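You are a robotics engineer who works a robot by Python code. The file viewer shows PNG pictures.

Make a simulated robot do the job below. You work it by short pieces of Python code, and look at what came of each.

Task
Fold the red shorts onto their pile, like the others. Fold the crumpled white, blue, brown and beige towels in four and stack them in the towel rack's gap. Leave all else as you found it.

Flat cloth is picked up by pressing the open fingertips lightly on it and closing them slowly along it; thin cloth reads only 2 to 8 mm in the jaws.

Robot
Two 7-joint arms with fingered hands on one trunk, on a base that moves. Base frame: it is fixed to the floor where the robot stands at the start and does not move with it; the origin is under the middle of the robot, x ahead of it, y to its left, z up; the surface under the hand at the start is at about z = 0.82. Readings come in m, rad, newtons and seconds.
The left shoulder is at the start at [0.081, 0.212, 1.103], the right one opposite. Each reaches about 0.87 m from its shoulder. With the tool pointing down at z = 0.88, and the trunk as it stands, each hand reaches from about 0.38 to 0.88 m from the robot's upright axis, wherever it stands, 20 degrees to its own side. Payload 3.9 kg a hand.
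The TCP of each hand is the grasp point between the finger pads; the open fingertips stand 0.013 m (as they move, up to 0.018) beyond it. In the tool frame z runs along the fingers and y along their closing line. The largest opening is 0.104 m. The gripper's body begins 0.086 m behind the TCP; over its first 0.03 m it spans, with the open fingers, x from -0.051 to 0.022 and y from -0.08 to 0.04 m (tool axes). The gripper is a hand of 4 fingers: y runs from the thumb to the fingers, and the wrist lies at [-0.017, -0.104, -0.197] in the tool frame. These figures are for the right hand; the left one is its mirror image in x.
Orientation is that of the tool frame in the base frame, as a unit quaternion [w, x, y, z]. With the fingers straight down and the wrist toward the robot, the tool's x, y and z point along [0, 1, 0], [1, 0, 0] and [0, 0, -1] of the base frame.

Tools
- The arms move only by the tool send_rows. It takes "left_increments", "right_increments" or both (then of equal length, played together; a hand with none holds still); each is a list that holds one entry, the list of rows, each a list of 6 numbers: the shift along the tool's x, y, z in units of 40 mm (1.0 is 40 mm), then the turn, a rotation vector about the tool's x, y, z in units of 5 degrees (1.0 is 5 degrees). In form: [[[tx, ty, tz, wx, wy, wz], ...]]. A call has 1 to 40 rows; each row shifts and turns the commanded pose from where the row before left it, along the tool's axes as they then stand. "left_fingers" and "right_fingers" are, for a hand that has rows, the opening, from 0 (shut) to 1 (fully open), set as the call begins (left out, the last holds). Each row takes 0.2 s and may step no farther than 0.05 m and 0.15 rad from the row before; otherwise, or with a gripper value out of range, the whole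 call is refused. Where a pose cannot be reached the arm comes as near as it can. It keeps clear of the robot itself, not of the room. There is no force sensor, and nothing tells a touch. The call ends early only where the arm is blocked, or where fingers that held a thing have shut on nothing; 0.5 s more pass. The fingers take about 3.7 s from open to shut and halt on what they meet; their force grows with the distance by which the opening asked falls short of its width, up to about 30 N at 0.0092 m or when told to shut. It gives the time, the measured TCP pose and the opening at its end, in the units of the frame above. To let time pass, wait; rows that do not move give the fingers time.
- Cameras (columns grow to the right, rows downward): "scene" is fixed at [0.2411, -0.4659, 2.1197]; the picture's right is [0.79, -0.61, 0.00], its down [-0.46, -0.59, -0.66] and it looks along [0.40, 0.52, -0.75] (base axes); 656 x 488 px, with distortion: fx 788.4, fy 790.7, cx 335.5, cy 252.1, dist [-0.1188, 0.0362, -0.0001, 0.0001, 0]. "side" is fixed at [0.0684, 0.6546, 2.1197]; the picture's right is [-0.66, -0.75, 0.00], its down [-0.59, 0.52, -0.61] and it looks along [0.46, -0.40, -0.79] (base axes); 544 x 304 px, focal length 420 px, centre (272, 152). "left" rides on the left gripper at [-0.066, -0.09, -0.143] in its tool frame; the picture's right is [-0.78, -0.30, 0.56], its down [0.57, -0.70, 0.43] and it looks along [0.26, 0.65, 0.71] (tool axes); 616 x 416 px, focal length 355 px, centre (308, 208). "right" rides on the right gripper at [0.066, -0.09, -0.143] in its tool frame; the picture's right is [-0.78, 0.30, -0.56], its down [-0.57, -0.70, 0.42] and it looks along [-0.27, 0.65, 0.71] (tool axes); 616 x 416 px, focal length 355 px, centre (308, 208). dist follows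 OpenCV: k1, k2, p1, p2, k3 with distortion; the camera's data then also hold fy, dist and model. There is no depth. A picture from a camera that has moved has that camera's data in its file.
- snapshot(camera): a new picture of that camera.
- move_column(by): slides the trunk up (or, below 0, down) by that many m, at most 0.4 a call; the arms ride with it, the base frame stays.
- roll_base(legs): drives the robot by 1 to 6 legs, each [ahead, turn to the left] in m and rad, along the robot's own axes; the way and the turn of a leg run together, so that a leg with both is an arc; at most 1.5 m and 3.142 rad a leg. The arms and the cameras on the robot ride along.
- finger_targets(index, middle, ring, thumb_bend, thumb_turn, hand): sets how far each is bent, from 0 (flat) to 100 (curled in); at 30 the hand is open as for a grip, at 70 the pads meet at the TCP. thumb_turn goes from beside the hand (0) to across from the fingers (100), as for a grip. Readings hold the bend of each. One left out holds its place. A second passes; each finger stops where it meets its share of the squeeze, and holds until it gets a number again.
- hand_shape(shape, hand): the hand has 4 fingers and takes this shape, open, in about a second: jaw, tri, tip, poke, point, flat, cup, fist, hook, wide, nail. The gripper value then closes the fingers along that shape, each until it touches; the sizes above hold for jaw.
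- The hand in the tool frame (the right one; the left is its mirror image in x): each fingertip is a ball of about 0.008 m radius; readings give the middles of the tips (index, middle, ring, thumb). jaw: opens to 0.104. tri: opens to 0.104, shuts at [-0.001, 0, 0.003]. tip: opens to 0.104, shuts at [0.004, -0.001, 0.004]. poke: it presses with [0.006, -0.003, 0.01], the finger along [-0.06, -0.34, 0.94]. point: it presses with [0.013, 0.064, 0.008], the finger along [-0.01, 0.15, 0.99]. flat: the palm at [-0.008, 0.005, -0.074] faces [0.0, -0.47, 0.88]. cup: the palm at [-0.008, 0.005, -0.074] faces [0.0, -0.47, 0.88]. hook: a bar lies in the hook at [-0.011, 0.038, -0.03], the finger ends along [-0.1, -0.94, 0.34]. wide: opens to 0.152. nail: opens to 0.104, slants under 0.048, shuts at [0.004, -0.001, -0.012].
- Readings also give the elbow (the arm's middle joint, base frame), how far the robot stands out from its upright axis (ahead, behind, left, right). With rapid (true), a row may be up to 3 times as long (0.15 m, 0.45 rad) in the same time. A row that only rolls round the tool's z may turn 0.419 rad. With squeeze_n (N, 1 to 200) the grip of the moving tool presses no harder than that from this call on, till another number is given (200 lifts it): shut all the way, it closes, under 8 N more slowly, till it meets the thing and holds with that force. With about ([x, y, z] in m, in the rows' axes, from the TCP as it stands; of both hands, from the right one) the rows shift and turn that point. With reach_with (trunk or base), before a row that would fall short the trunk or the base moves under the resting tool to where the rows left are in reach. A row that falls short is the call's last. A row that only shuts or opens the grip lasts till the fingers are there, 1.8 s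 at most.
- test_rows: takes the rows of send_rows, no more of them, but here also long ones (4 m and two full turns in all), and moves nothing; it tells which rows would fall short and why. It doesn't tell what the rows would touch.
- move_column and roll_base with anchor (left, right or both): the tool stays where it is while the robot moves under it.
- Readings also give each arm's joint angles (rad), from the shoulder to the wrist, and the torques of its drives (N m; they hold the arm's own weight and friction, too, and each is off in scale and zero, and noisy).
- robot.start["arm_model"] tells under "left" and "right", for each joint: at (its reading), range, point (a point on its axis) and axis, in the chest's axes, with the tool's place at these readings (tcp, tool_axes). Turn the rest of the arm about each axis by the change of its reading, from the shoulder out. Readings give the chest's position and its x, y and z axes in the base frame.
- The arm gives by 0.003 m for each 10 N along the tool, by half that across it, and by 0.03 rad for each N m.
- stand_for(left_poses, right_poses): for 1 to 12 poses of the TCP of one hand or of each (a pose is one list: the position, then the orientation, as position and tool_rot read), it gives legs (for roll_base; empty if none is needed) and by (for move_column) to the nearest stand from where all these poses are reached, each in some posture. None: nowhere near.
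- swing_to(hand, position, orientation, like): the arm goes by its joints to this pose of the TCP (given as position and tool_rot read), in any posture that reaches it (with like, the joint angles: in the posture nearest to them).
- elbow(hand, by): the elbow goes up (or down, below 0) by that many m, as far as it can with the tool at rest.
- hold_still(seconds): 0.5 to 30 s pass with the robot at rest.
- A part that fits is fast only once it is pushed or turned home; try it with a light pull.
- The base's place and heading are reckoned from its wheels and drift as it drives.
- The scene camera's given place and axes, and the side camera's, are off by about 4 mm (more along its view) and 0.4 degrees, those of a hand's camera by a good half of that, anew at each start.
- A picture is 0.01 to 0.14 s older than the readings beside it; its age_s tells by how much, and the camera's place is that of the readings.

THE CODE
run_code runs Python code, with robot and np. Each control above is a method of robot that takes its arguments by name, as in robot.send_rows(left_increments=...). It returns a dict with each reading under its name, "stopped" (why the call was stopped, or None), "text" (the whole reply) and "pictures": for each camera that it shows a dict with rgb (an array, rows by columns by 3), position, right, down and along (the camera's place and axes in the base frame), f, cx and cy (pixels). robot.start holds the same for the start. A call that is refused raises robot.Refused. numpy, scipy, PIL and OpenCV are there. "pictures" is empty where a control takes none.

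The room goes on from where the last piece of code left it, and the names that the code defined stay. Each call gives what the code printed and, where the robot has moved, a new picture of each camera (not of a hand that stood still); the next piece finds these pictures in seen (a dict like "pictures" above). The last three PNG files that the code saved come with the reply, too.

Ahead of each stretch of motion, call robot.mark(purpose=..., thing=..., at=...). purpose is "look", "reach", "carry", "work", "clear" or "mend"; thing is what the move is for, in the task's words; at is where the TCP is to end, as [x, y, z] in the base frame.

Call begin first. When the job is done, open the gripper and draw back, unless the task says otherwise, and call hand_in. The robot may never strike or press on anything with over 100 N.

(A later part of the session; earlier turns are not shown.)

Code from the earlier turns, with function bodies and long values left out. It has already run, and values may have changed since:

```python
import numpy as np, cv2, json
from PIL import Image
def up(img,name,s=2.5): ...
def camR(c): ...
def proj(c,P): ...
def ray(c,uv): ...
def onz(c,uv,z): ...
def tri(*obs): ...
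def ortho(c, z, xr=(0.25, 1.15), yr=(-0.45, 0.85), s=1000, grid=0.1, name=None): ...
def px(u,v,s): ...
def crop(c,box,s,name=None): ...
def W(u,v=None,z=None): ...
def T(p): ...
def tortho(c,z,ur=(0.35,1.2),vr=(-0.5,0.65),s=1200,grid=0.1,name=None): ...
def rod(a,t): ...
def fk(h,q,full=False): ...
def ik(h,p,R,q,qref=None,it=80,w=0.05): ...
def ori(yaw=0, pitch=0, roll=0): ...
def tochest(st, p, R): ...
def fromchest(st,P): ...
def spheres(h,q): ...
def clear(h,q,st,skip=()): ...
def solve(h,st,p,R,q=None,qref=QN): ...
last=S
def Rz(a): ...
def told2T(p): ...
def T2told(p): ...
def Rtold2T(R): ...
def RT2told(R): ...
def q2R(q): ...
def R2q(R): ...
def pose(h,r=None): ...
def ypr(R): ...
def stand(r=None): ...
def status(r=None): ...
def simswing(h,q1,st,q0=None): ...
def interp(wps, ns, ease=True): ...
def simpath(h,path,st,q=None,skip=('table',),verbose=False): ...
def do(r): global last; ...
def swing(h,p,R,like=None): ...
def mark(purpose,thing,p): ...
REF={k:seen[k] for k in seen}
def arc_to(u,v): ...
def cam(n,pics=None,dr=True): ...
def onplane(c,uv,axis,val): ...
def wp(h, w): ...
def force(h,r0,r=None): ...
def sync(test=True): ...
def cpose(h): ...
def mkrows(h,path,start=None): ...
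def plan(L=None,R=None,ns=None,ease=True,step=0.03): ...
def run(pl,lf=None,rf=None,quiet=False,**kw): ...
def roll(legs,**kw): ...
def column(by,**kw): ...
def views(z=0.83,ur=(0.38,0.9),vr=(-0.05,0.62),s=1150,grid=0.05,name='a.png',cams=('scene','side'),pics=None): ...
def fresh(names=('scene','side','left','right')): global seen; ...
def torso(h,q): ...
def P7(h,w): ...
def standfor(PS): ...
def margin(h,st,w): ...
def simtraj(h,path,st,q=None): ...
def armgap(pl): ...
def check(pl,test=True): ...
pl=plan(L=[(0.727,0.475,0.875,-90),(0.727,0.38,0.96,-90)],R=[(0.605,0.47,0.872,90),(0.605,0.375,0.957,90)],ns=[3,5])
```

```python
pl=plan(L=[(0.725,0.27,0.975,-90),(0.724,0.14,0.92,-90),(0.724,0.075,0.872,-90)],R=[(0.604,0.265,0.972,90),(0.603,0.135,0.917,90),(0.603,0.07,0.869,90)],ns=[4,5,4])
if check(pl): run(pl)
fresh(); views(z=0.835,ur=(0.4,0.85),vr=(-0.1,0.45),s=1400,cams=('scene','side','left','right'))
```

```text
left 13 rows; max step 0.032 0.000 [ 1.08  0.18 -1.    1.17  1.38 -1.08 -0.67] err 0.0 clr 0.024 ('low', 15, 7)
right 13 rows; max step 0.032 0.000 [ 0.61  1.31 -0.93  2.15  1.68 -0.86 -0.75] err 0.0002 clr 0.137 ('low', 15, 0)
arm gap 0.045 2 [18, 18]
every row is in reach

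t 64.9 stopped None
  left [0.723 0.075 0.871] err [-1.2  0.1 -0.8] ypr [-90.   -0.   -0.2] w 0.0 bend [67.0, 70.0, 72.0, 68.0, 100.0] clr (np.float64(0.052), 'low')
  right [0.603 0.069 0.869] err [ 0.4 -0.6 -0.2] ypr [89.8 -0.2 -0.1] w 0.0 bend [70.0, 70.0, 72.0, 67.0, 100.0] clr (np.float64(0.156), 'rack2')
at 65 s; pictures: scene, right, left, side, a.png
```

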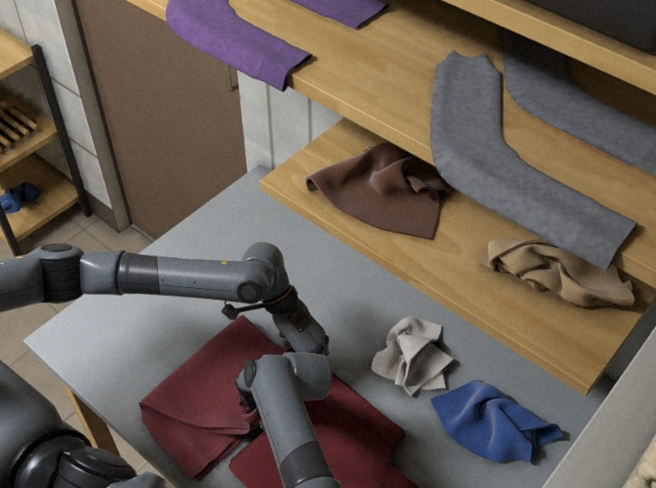

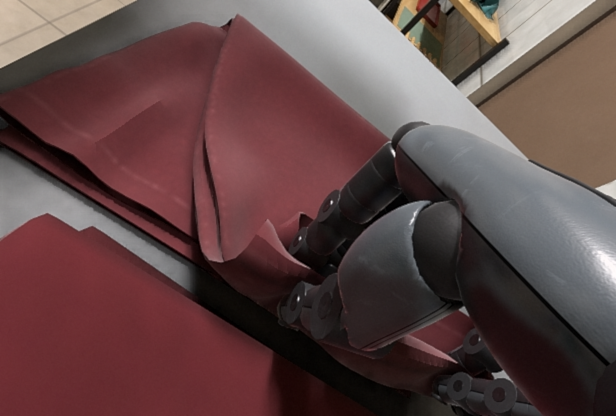

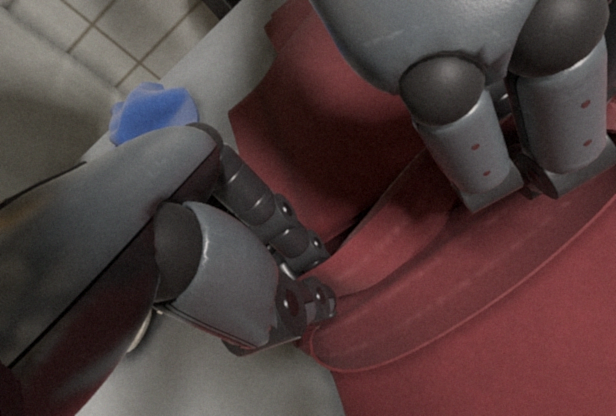

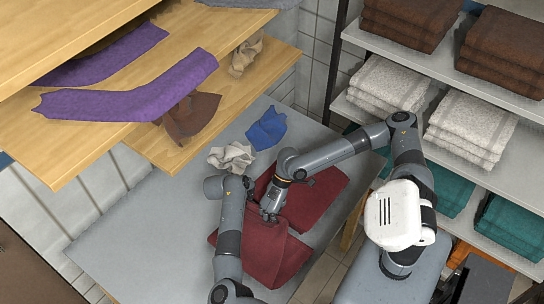

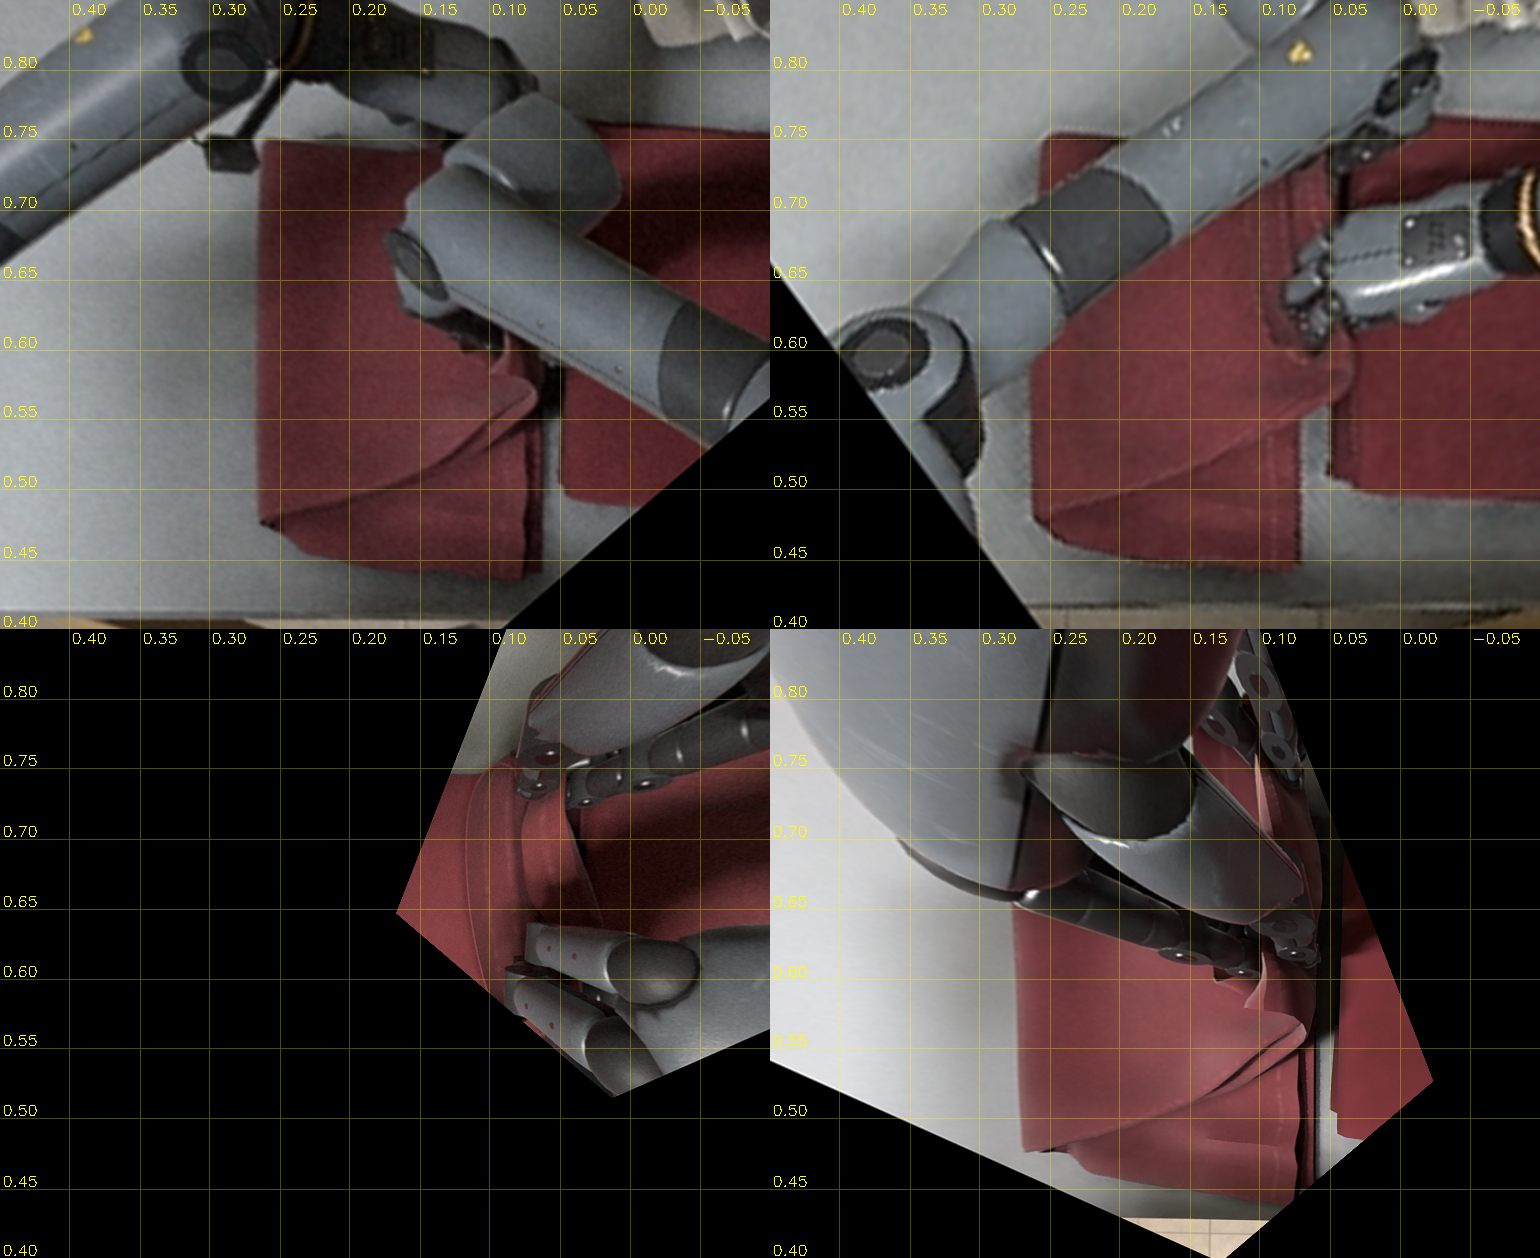

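```python
pl=plan(L=[(0.724,0.072,0.862,-90)],R=[(0.603,0.067,0.859,90)],ns=[2]); run(pl,quiet=True)
mark('clear','red shorts',(0.72,0.07,0.92))
pl=plan(L=[(0.724,0.055,0.864,-90),(0.722,0.06,0.915,-90)],R=[(0.603,0.05,0.861,90),(0.60,0.055,0.912,90)],ns=[5,3]); run(pl,lf=0.55,rf=0.55)
mark('reach','red shorts',(0.715,0.24,0.89))
pl=plan(L=[(0.715,0.24,0.895,-90)],R=[(0.53,0.12,0.92,50),(0.50,0.235,0.895,0)][1:],ns=[15])
check(pl)
```

```text
t 67.7 stopped None
  left [0.722 0.059 0.915] err [-0.2 -0.8 -0.3] ypr [-90.1  -0.   -0.1] w 0.0573 bend [48.0, 48.0, 48.0, 48.0, 100.0] clr (np.float64(0.027), 'low')
  right [0.6   0.054 0.911] err [ 0.2 -1.3 -0.7] ypr [90.1  0.   0.1] w 0.0573 bend [48.0, 48.0, 48.0, 48.0, 100.0] clr (np.float64(0.141), 'rack2')
left 15 rows; max step 0.016 0.000 [ 0.89  0.61 -0.87  1.57  1.49 -1.21 -0.75] err 0.0002 clr 0.028 ('low', 15, 0)
right 15 rows; max step 0.018 0.136 [ 0.33  0.43 -1.28  2.31 -0.22 -1.88  1.38] err 0.0253 clr 0.138 ('rack2', 5, 2)
arm gap 0.05 0 [18, 18]
every row is in reach
at 68 s; pictures: scene, right, left, side
```

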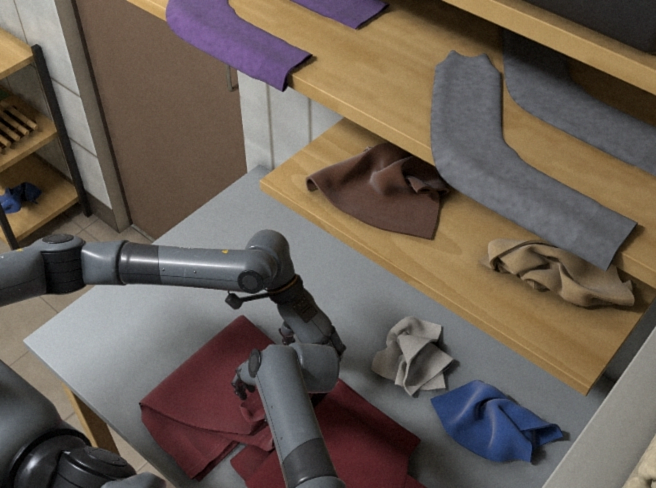

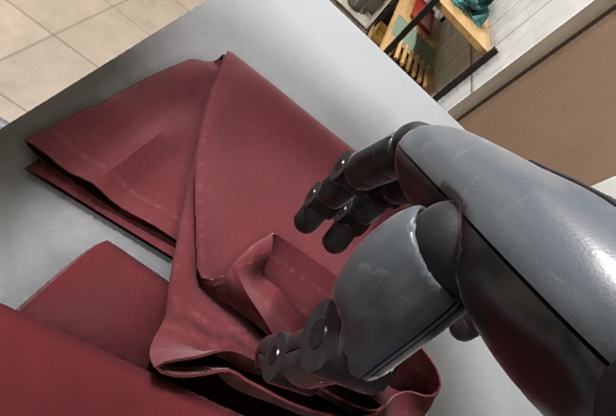

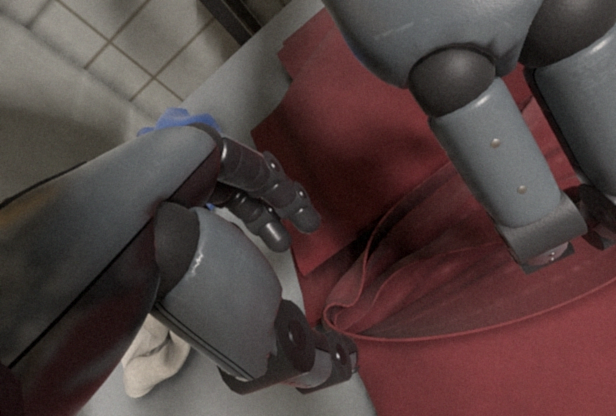

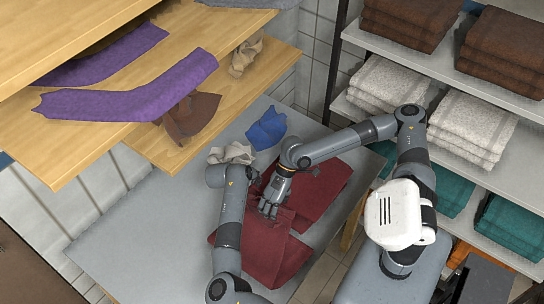

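```python
run(pl)
fresh(); 
a=ortho(cam('scene'),0.835,(0.4,0.85),(-0.35,0.32),1150,0.05); b=ortho(cam('side'),0.835,(0.4,0.85),(-0.35,0.32),1150,0.05)
c=ortho(cam('scene',REF),0.835,(0.4,0.85),(-0.35,0.32),1150,0.05); d=ortho(cam('side',REF),0.835,(0.4,0.85),(-0.35,0.32),1150,0.05)
Image.fromarray(np.vstack([np.hstack([a,b]),np.hstack([c,d])])).save('a.png')
views(z=0.835,ur=(0.4,0.85),vr=(-0.2,0.35),s=1400,cams=('left','right'),name='b.png')
```

```text
t 72.2 stopped None
  left [0.715 0.24  0.894] err [-0.  -0.1 -0.8] ypr [-90.1  -0.    0. ] w 0.0573 bend [48.0, 48.0, 48.0, 48.0, 100.0] clr (np.float64(0.083), 'low')
  right [0.5   0.235 0.895] err [ 0.2 -0.2  0. ] ypr [ 0.1  0.3 -0. ] w 0.0573 bend [48.0, 48.0, 48.0, 48.0, 100.0] clr (np.float64(0.31), 'low')
at 72 s; pictures: scene, right, left, side, a.png, b.png
```

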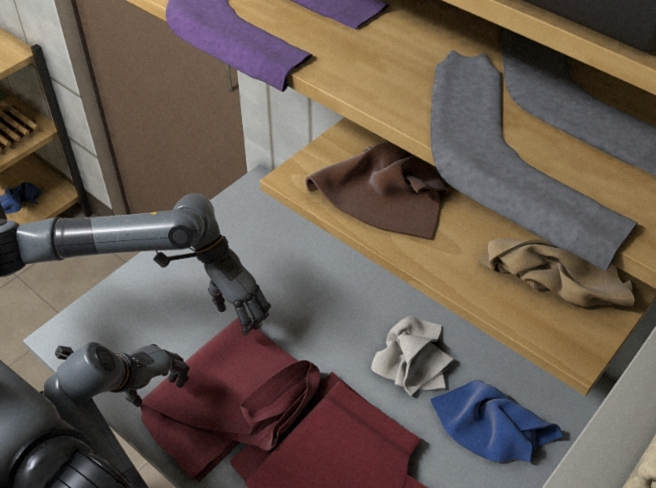

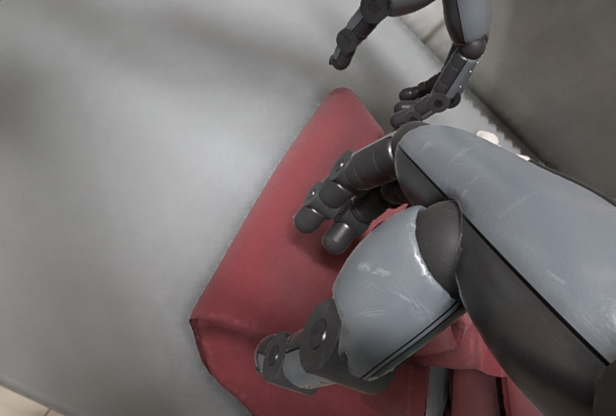

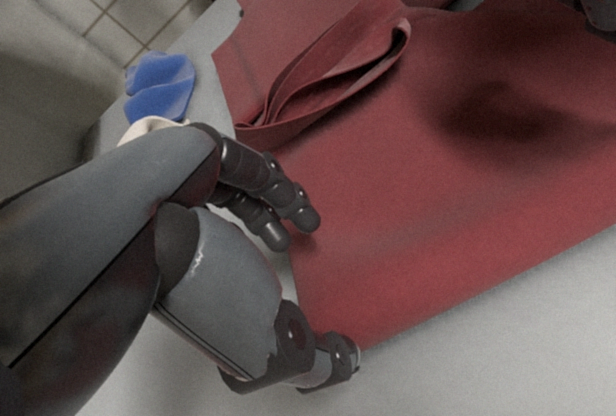

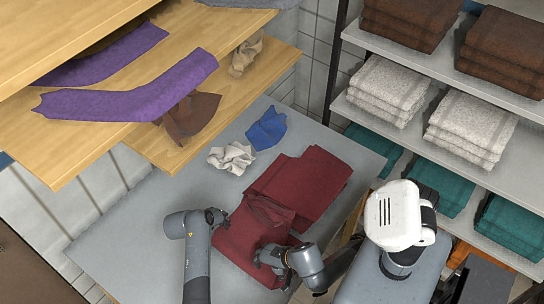

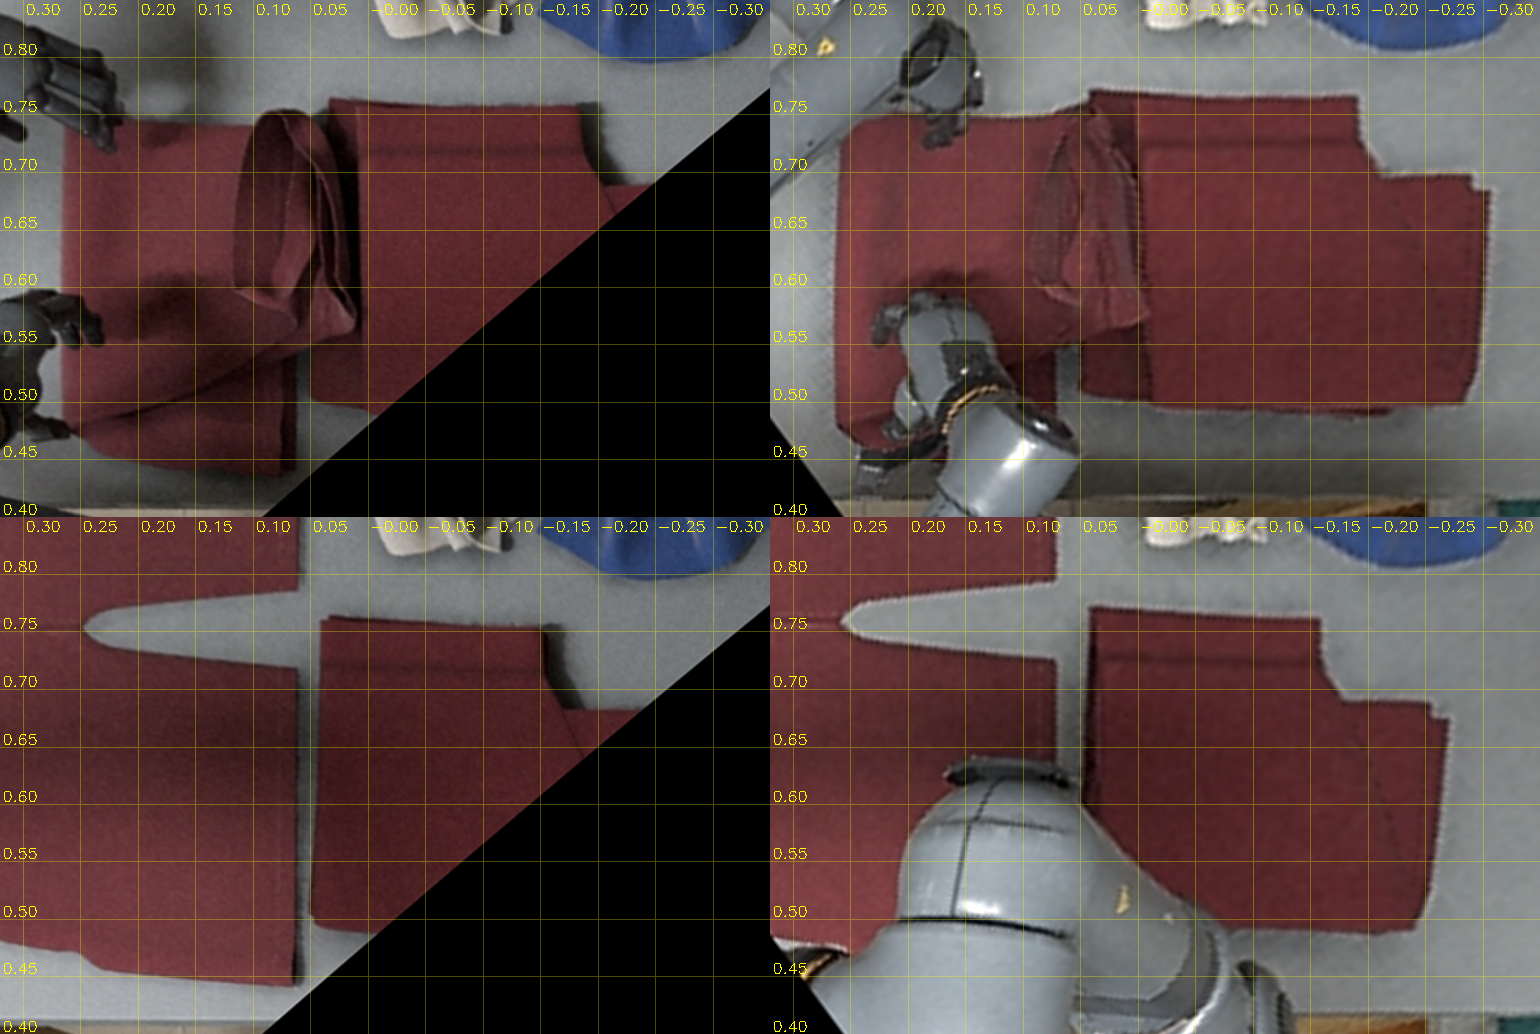

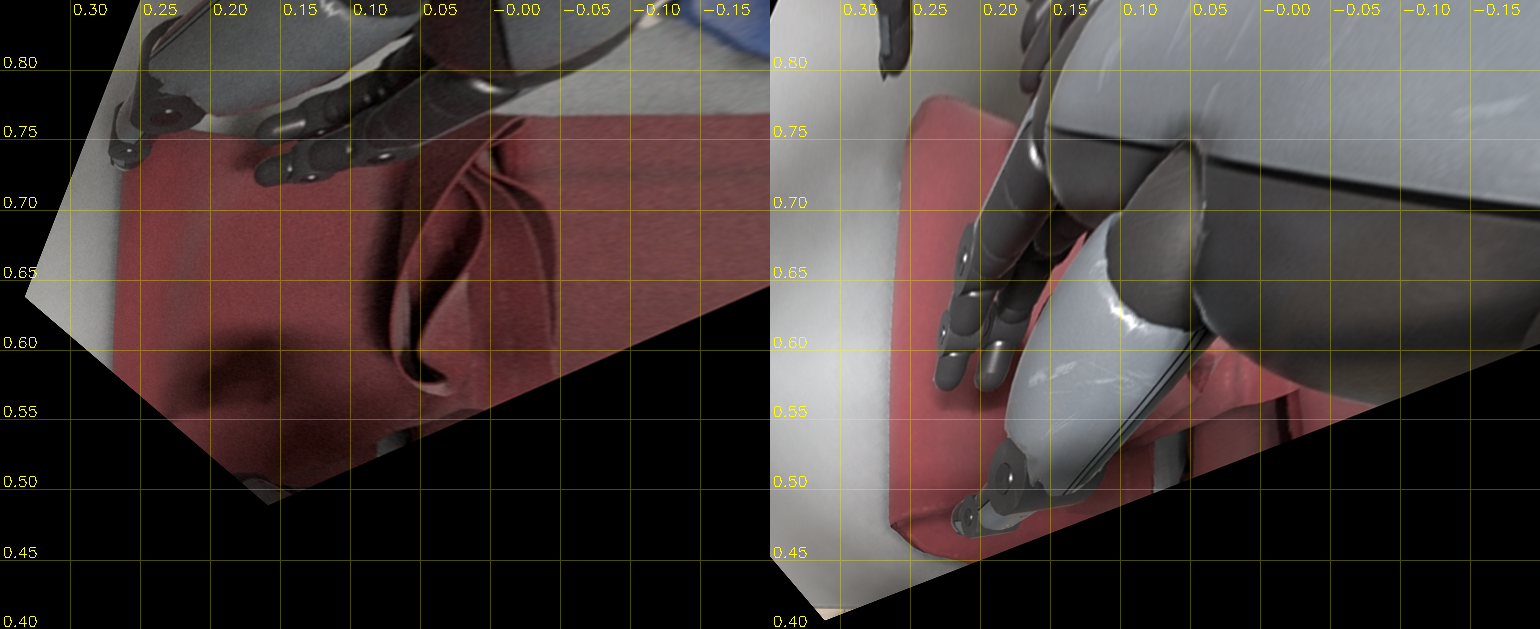

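```python
import os; print(os.listdir('.')[:10],len(os.listdir('.')))
H72=dict(seen)
crop(seen['scene'],(220,350,440,488),6,'a.png'); crop(seen['side'],(230,130,370,250),9,'b.png'); crop(seen['left'],(190,0,430,160),5,'c.png')
```

```text
['now.json', '.link', '.new', 'a.png', '.mark', 'c.png', '.shown', 'printed.txt', 'pics', 'b.png'] 10
at 72 s; pictures: a.png, b.png, c.png
```

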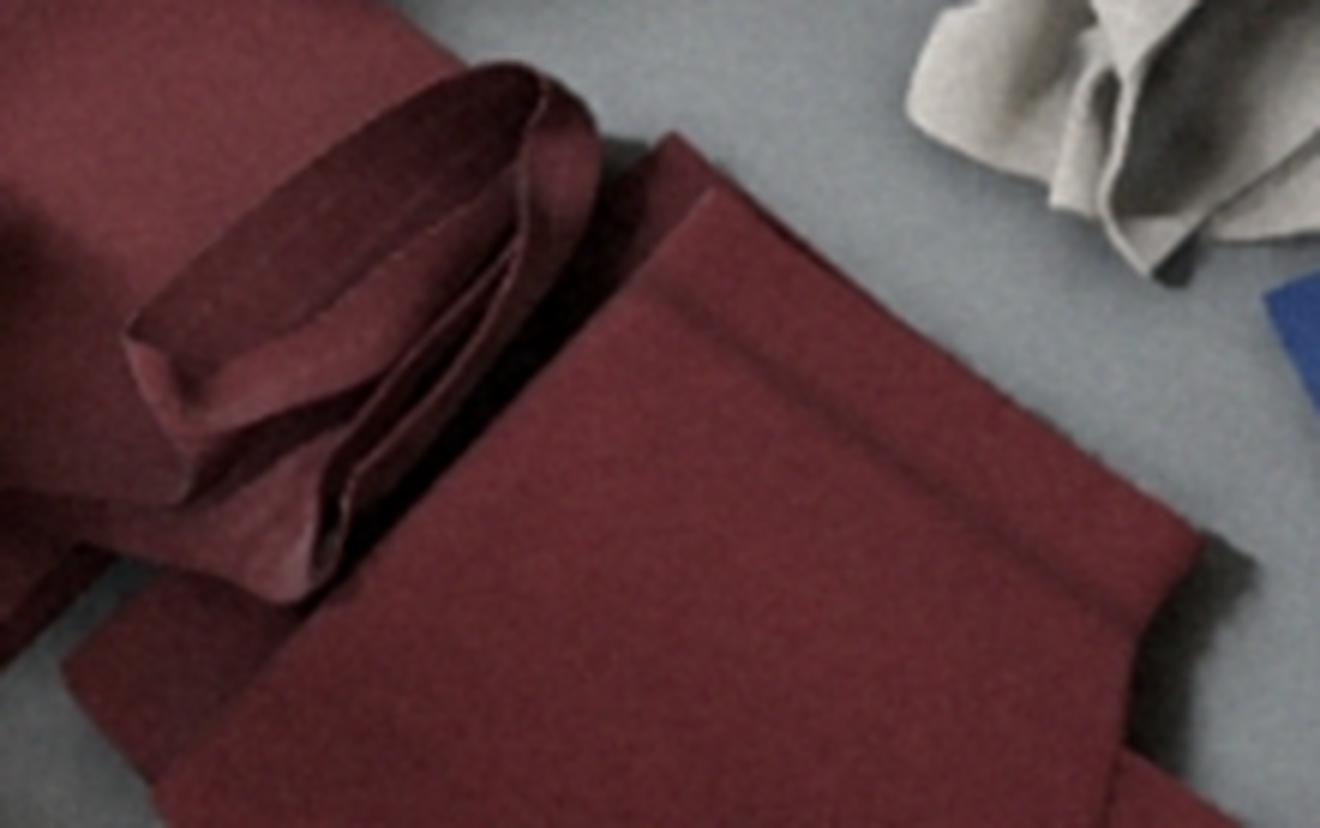

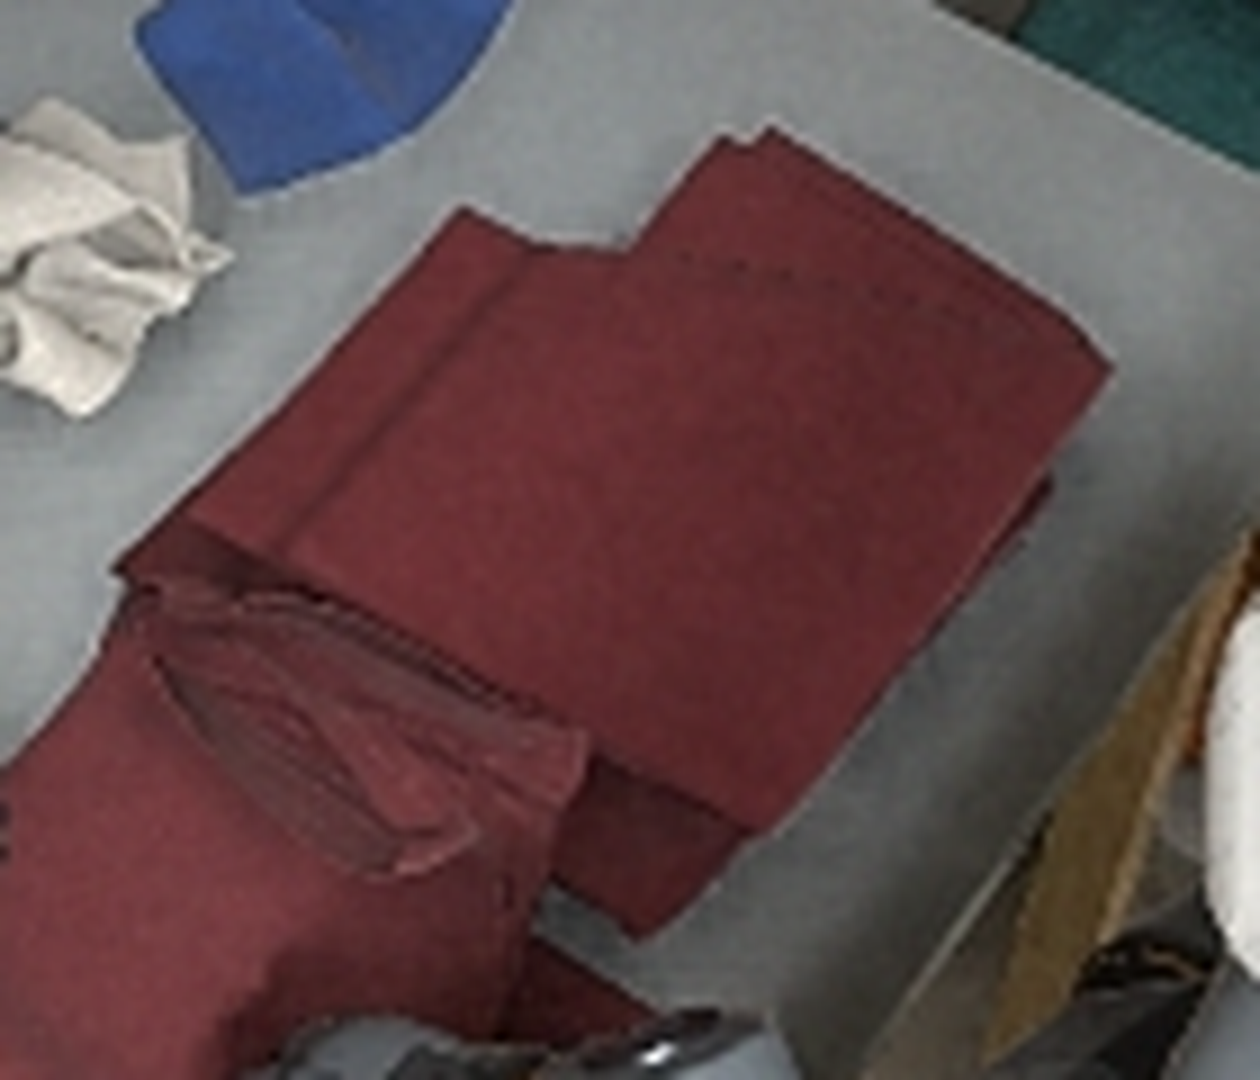

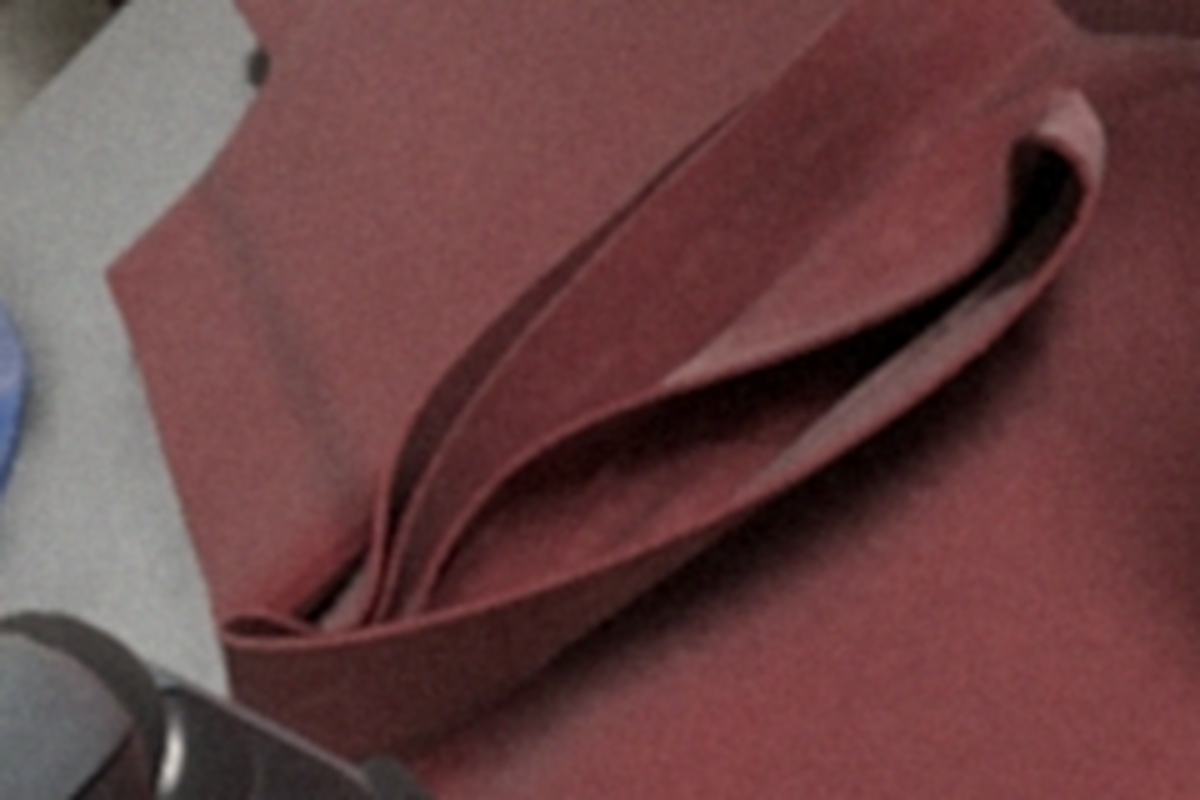

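```python
def cp(box,s,u,v): return (box[0]+(u+.5)/s-.5,box[1]+(v+.5)/s-.5)
c1,c2=cam('scene'),cam('side')
for n,a,b in [('upper NL',(152,790),(757,835)),('lower NL',(62,662),(640,942)),('upper FL',(712,190),(188,517)),('lower FL',(673,130),(116,570)),('upper FR',(1203,538),(463,206)),('blue corner',(1263,296),(243,195))]:
    print(n,tri((c1,cp((220,350),6,*a)),(c2,cp((230,130),9,*b))))
for n,b in [('NR',(1113,370)),('legR',(770,128)),('lower NR',(1055,482))]: print(n,onz(c2,cp((230,130),9,*b),0.845),onz(c2,cp((230,130),9,*b),0.835))
```

```text
upper NL (array([ 0.492, -0.004,  0.851]), array([0.003, 0.003]))
lower NL (array([0.508, 0.051, 0.834]), array([0.002, 0.002]))
upper FL (array([0.756, 0.007, 0.841]), array([0.003, 0.003]))
lower FL (array([0.771, 0.037, 0.827]), array([0.002, 0.002]))
upper FR (array([ 0.758, -0.184,  0.843]), array([0.004, 0.004]))
blue corner (array([ 0.846, -0.144,  0.825]), array([0.003, 0.003]))
NR [ 0.496 -0.274  0.845] [ 0.498 -0.281  0.835]
legR [ 0.679 -0.298  0.845] [ 0.683 -0.305  0.835]
lower NR [ 0.487 -0.212  0.845] [ 0.489 -0.219  0.835]
at 72 s; pictures: none, as the robot has not moved
```

```python
HIST={}
mark('reach','red shorts',(0.715,0.25,0.837))
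pl=plan(L=[(0.713,0.251,0.8355,-90)],R=[(0.502,0.238,0.8325,0)],ns=[5]); run(pl)
pl=plan(L=[(0.713,0.248,0.8355,-90),(0.713,0.226,0.8355,-90),(0.713,0.226,0.8355,-90)],R=[(0.504,0.238,0.8325,0),(0.524,0.238,0.8325,0),(0.524,0.238,0.8325,0)],ns=[1,9,2],ease=False)
run(pl,lf=0,rf=0)
mark('carry','red shorts',(0.535,-0.035,0.87))
pl=plan(L=[(0.712,0.215,0.88,-90),(0.705,0.16,0.97,-80,5)],R=[(0.523,0.225,0.885,0),(0.52,0.16,0.982,10,5)],ns=[3,5])
if check(pl): run(pl)
```

```text
t 73.7 stopped None
  left [0.713 0.249 0.842] err [ 0.1 -2.   6.5] ypr [-89.9   0.8   0.3] w 0.0573 bend [48.0, 48.0, 48.0, 48.0, 100.0] clr (np.float64(0.115), 'low')
  right [0.503 0.238 0.838] err [ 0.7 -0.3  5.7] ypr [-0.4  1.5  0.2] w 0.0577 bend [48.0, 49.0, 48.0, 48.0, 100.0] clr (np.float64(0.337), 'rack1')
t 76.7 stopped None
  left [0.711 0.223 0.842] err [-2.1 -3.   6.4] ypr [-90.1   0.3   0.2] w 0.0144 bend [71.0, 70.0, 71.0, 60.0, 100.0] clr (np.float64(0.104), 'low')
  right [0.524 0.237 0.839] err [ 0.3 -1.   6.6] ypr [-0.3  1.   0.4] w 0.009 bend [68.0, 68.0, 69.0, 67.0, 100.0] clr (np.float64(0.323), 'low')
left 8 rows; max step 0.026 0.055 [ 0.95  0.55 -0.85  1.7   1.36 -1.14 -0.36] err 0.0001 clr 0.06 ('low', 15, 4)
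right 8 rows; max step 0.028 0.055 [-0.07  0.21 -0.89  2.48 -0.43 -1.78  0.58] err 0.0361 clr 0.261 ('low', 19, 7)
arm gap 0.075 5 [21, 20]
right hand would fall short: row 7, 8 (row 7: the arm would meet the robot's body; short by 0.012 m and 0.017 rad; the last pose is in reach with the trunk moved by 0.1 m; with reach_with the robot looks for a place from which the rows are in reach)
at 77 s; pictures: scene, right, left, side
```

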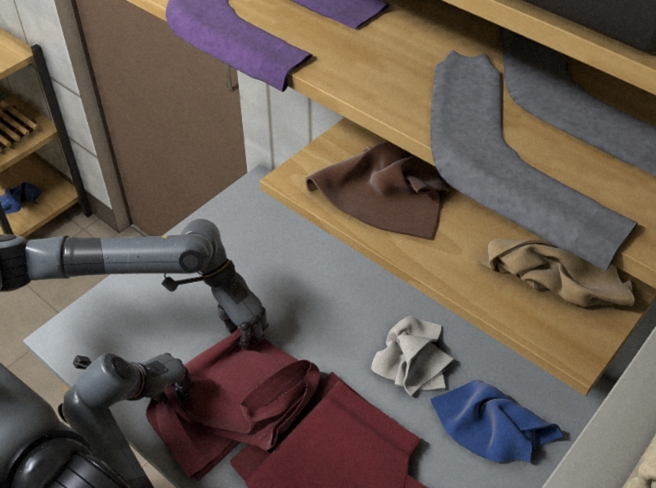

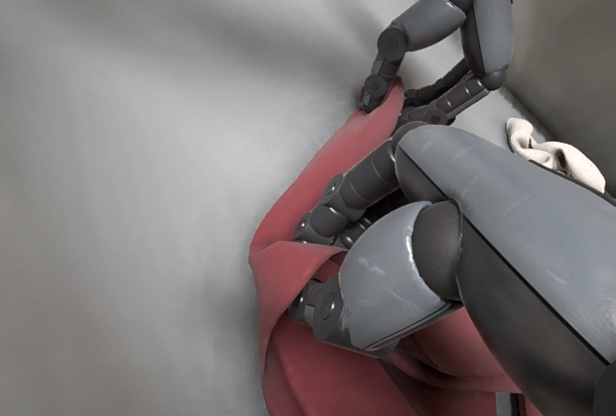

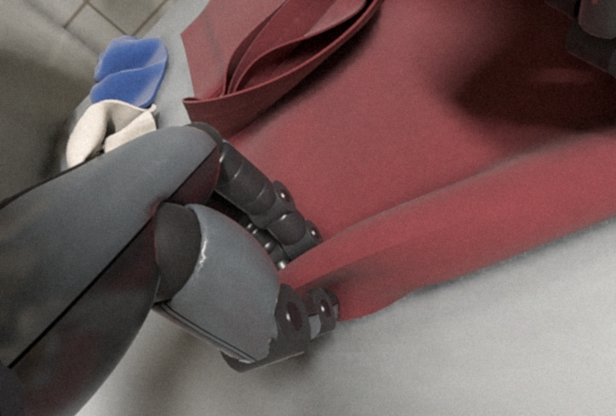

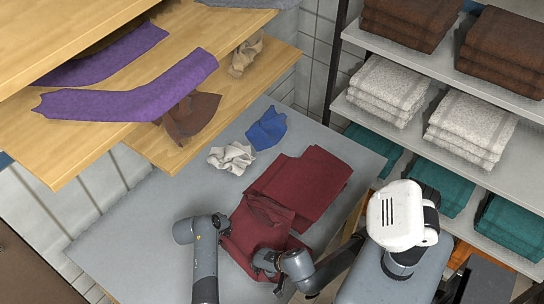

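```python
column(0.1)
def bundle(u,v,z,phi,pt=0):
    d=Rz(phi)@np.array([-0.187,0.0,0]); return (u,v,z,-90+phi,pt),(u+d[0],v+d[1],z+0.012,phi,pt*0.5)
ws=[bundle(0.712,0.17,1.03,8,0),bundle(0.712,0.11,1.115,30,10)]
pl=plan(L=[w[0] for w in ws],R=[w[1] for w in ws],ns=[5,6])
if check(pl): run(pl)
```

```text
t 79.2 stopped None stand [0.152 0.203 3.362 1.315] out [0.63, 0.24, 0.39, 0.36]
  left [0.712 0.226 0.934] ypr [-90.2  -0.   -0.1] w 0.0 bend [70.0, 71.0, 71.0, 64.0, 100.0] q [ 0.86  0.54 -0.94  1.46  1.45 -1.11 -0.82] clr (np.float64(0.068), 'low', 14)
  right [0.525 0.237 0.931] ypr [-0.3  0.2 -0. ] w 0.0055 bend [68.0, 67.0, 69.0, 68.0, 100.0] q [ 0.11  0.35 -1.16  2.1  -0.39 -1.63  1.23] clr (np.float64(0.271), 'low', 20)
left 11 rows; max step 0.025 0.090 [ 0.97  0.49 -0.9   1.82  0.96 -1.07  0.21] err 0.0 clr 0.05 ('low', 19, 7)
right 11 rows; max step 0.033 0.083 [ 0.08 -0.37  0.01  2.48 -0.03 -1.98 -0.58] err 0.0801 clr 0.171 ('low', 19, 10)
arm gap 0.073 10 [20, 19]
right hand would fall short: row 6, 7, 8, 9, 10, 11 (row 6: the arm would meet the robot's body; short by 0.029 m and 0.052 rad; another posture of the arm reaches the last pose; with reach_with the robot looks for a place from which the rows are in reach)
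at 79 s; pictures: scene, right, left, side
```

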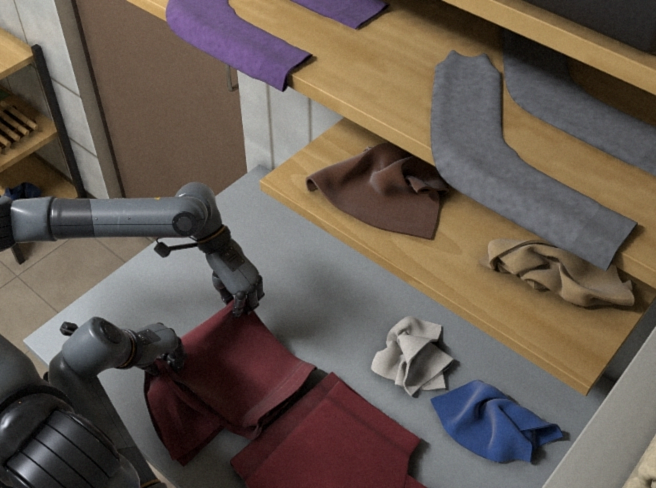

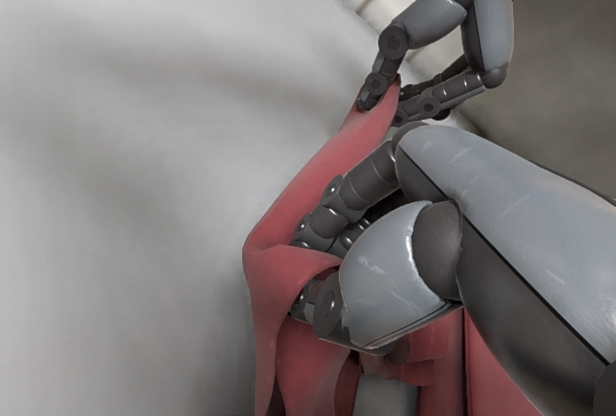

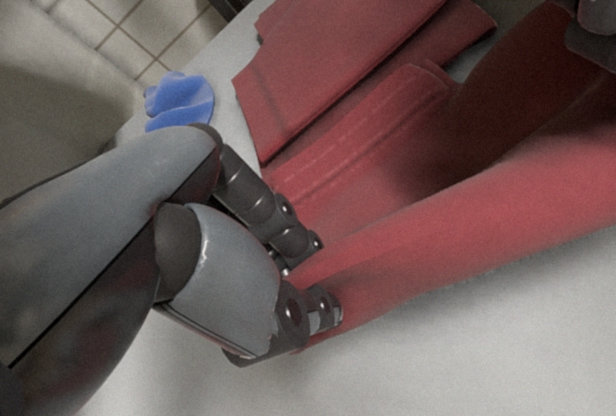

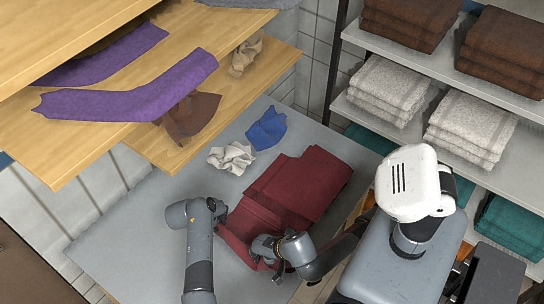

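```python
def bundle(u,v,z,phi,pt=0,ptr=0):
    d=Rz(phi)@np.array([-0.187,0.0,0]); return (u,v,z,-90+phi,pt),(u+d[0],v+d[1],z+0.012,phi,ptr)
for ws,ns in [([bundle(0.73,0.25,1.02,30,3,8),bundle(0.725,0.21,1.115,60,10,15),bundle(0.72,0.08,1.125,85,15,10),bundle(0.725,-0.035,1.115,90,15,5)],[6,6,6,4])]:
    pl=plan(L=[w[0] for w in ws],R=[w[1] for w in ws],ns=ns); ok=check(pl)
    st=stand()
    for q in simtraj('right',pl['right'],st)[::3]: print(q.round(2),fromchest(st,fk('right',q,True)[2][3]))
```

```text
left 22 rows; max step 0.035 0.102 [ 1.21 -0.2  -1.13  1.18  0.13 -1.53  1.41] err 0.0 clr 0.03 ('low', 19, 7)
right 22 rows; max step 0.036 0.105 [ 0.67  1.1  -0.09  1.15  1.79 -1.9  -1.38] err 0.0571 clr 0.057 ('low', 19, 21)
arm gap 0.086 1 [21, 20]
every row is in reach

[ 0.12  0.39 -1.15  2.16 -0.36 -1.61  1.18] [ 0.288 -0.097  1.041]
[ 0.13  0.64 -1.    2.4  -0.14 -1.44  0.94] [ 0.298 -0.163  1.073]
[ 0.04  0.84 -0.63  2.48  0.3  -1.21  0.56] [ 0.281 -0.218  1.111]
[-0.01  0.94 -0.15  2.48  1.   -1.11  0.08] [ 0.275 -0.245  1.141]
[ 0.07  1.01  0.08  2.28  1.58 -1.21 -0.41] [ 0.296 -0.258  1.167]
[ 0.3   1.05  0.07  1.88  1.85 -1.49 -0.82] [ 0.344 -0.256  1.191]
[ 0.49  1.09  0.01  1.5   1.88 -1.74 -1.11] [ 0.381 -0.252  1.219]
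[ 0.67  1.1  -0.09  1.15  1.79 -1.9  -1.38] [ 0.41  -0.243  1.247]
at 79 s; pictures: scene, side
```

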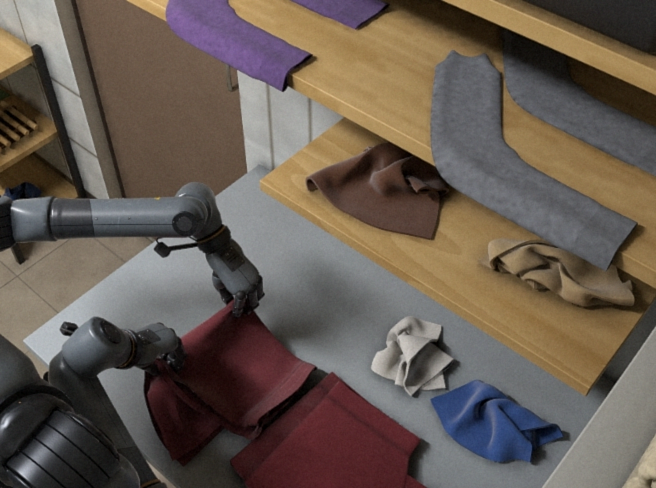

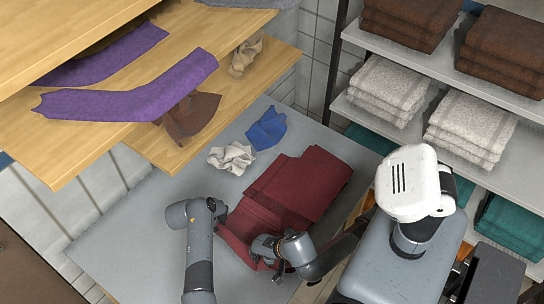

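```python
ws=[bundle(0.728,0.25,1.02,30,3,8),bundle(0.718,0.21,1.12,60,10,15),bundle(0.715,0.03,1.13,88,15,10)]
pl=plan(L=[w[0] for w in ws],R=[w[1] for w in ws],ns=[6,6,8])
if check(pl): run(pl)
```

```text
left 20 rows; max step 0.029 0.102 [ 1.1   0.02 -1.11  1.53  0.12 -1.62  1.34] err 0.0 clr 0.033 ('low', 19, 7)
right 20 rows; max step 0.034 0.105 [ 0.51  1.06  0.06  1.44  1.87 -1.82 -1.16] err 0.0641 clr 0.056 ('sock', 13, 19)
arm gap 0.086 1 [21, 20]
right hand would fall short: row 11, 12, 13, 14, 15 (row 11: joint 3, 4 at its end (1 is at the shoulder); short by 0.027 m and 0.087 rad; another posture of the arm reaches the last pose; with reach_with the robot looks for a place from which the rows are in reach)
at 79 s; pictures: scene, side
```

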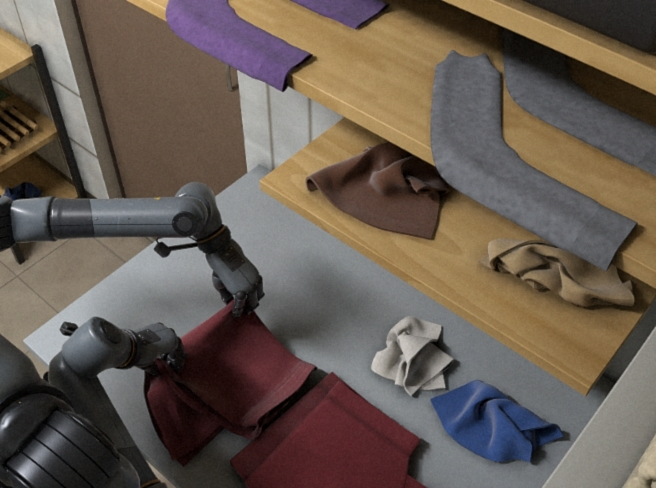

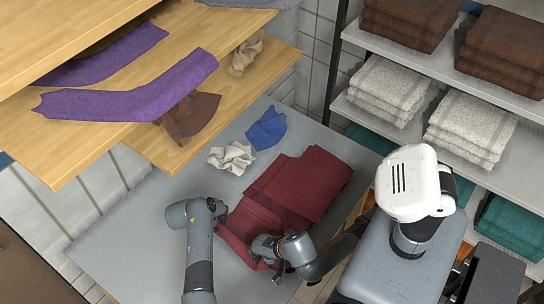

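```python
ws=[bundle(0.732,0.27,1.02,34,3,6),bundle(0.728,0.24,1.115,68,10,8),bundle(0.718,0.04,1.13,88,15,8)]
pl=plan(L=[w[0] for w in ws],R=[w[1] for w in ws],ns=[6,7,8])
if check(pl): run(pl)
```

```text
left 21 rows; max step 0.033 0.116 [ 1.09  0.05 -1.11  1.56  0.12 -1.62  1.33] err 0.0 clr 0.029 ('low', 19, 7)
right 21 rows; max step 0.035 0.118 [ 0.53  1.14 -0.05  1.47  1.94 -1.74 -1.15] err 0.0129 clr 0.052 ('sock', 13, 20)
arm gap 0.085 1 [21, 20]
every row is in reach

t 84.1 stopped None
  left [0.719 0.04  1.13 ] err [ 0.7 -0.3 -0.2] ypr [-2.2 15.1 -0.1] w 0.0 bend [70.0, 70.0, 71.0, 64.0, 100.0] clr (np.float64(0.078), 'low')
  right [ 0.714 -0.147  1.141] err [ 2.1 -0.2 -0.9] ypr [88.2  8.   0.2] w 0.0035 bend [68.0, 68.0, 70.0, 69.0, 100.0] clr (np.float64(0.052), 'sock')
at 84 s; pictures: scene, right, left, side
```

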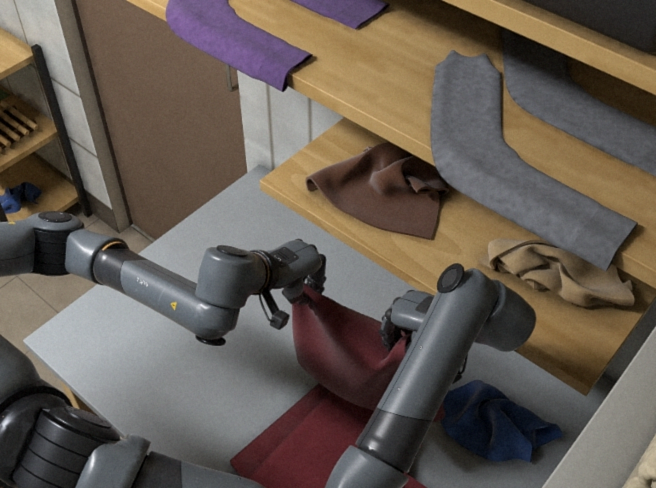

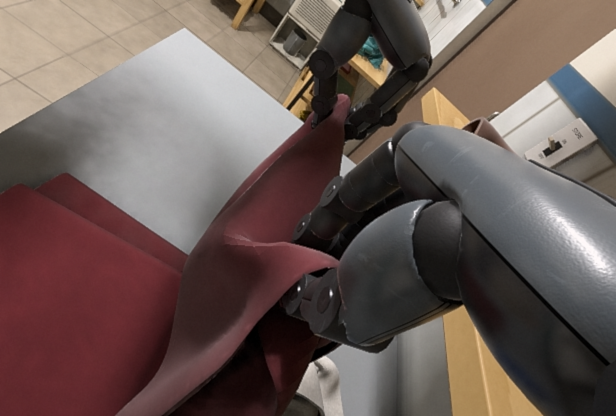

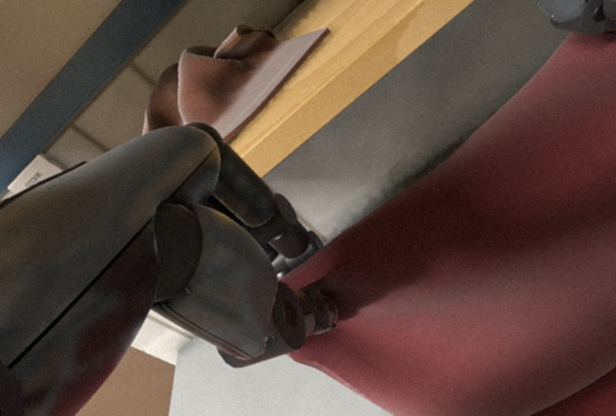

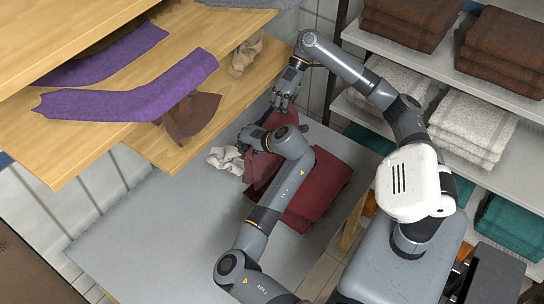

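```python
crop(seen['scene'],(230,250,480,488),5,'a.png'); crop(seen['side'],(200,60,360,240),7,'b.png'); crop(seen['right'],(60,60,420,416),3.4,'c.png')
```

```text
at 84 s; pictures: a.png, b.png, c.png
```

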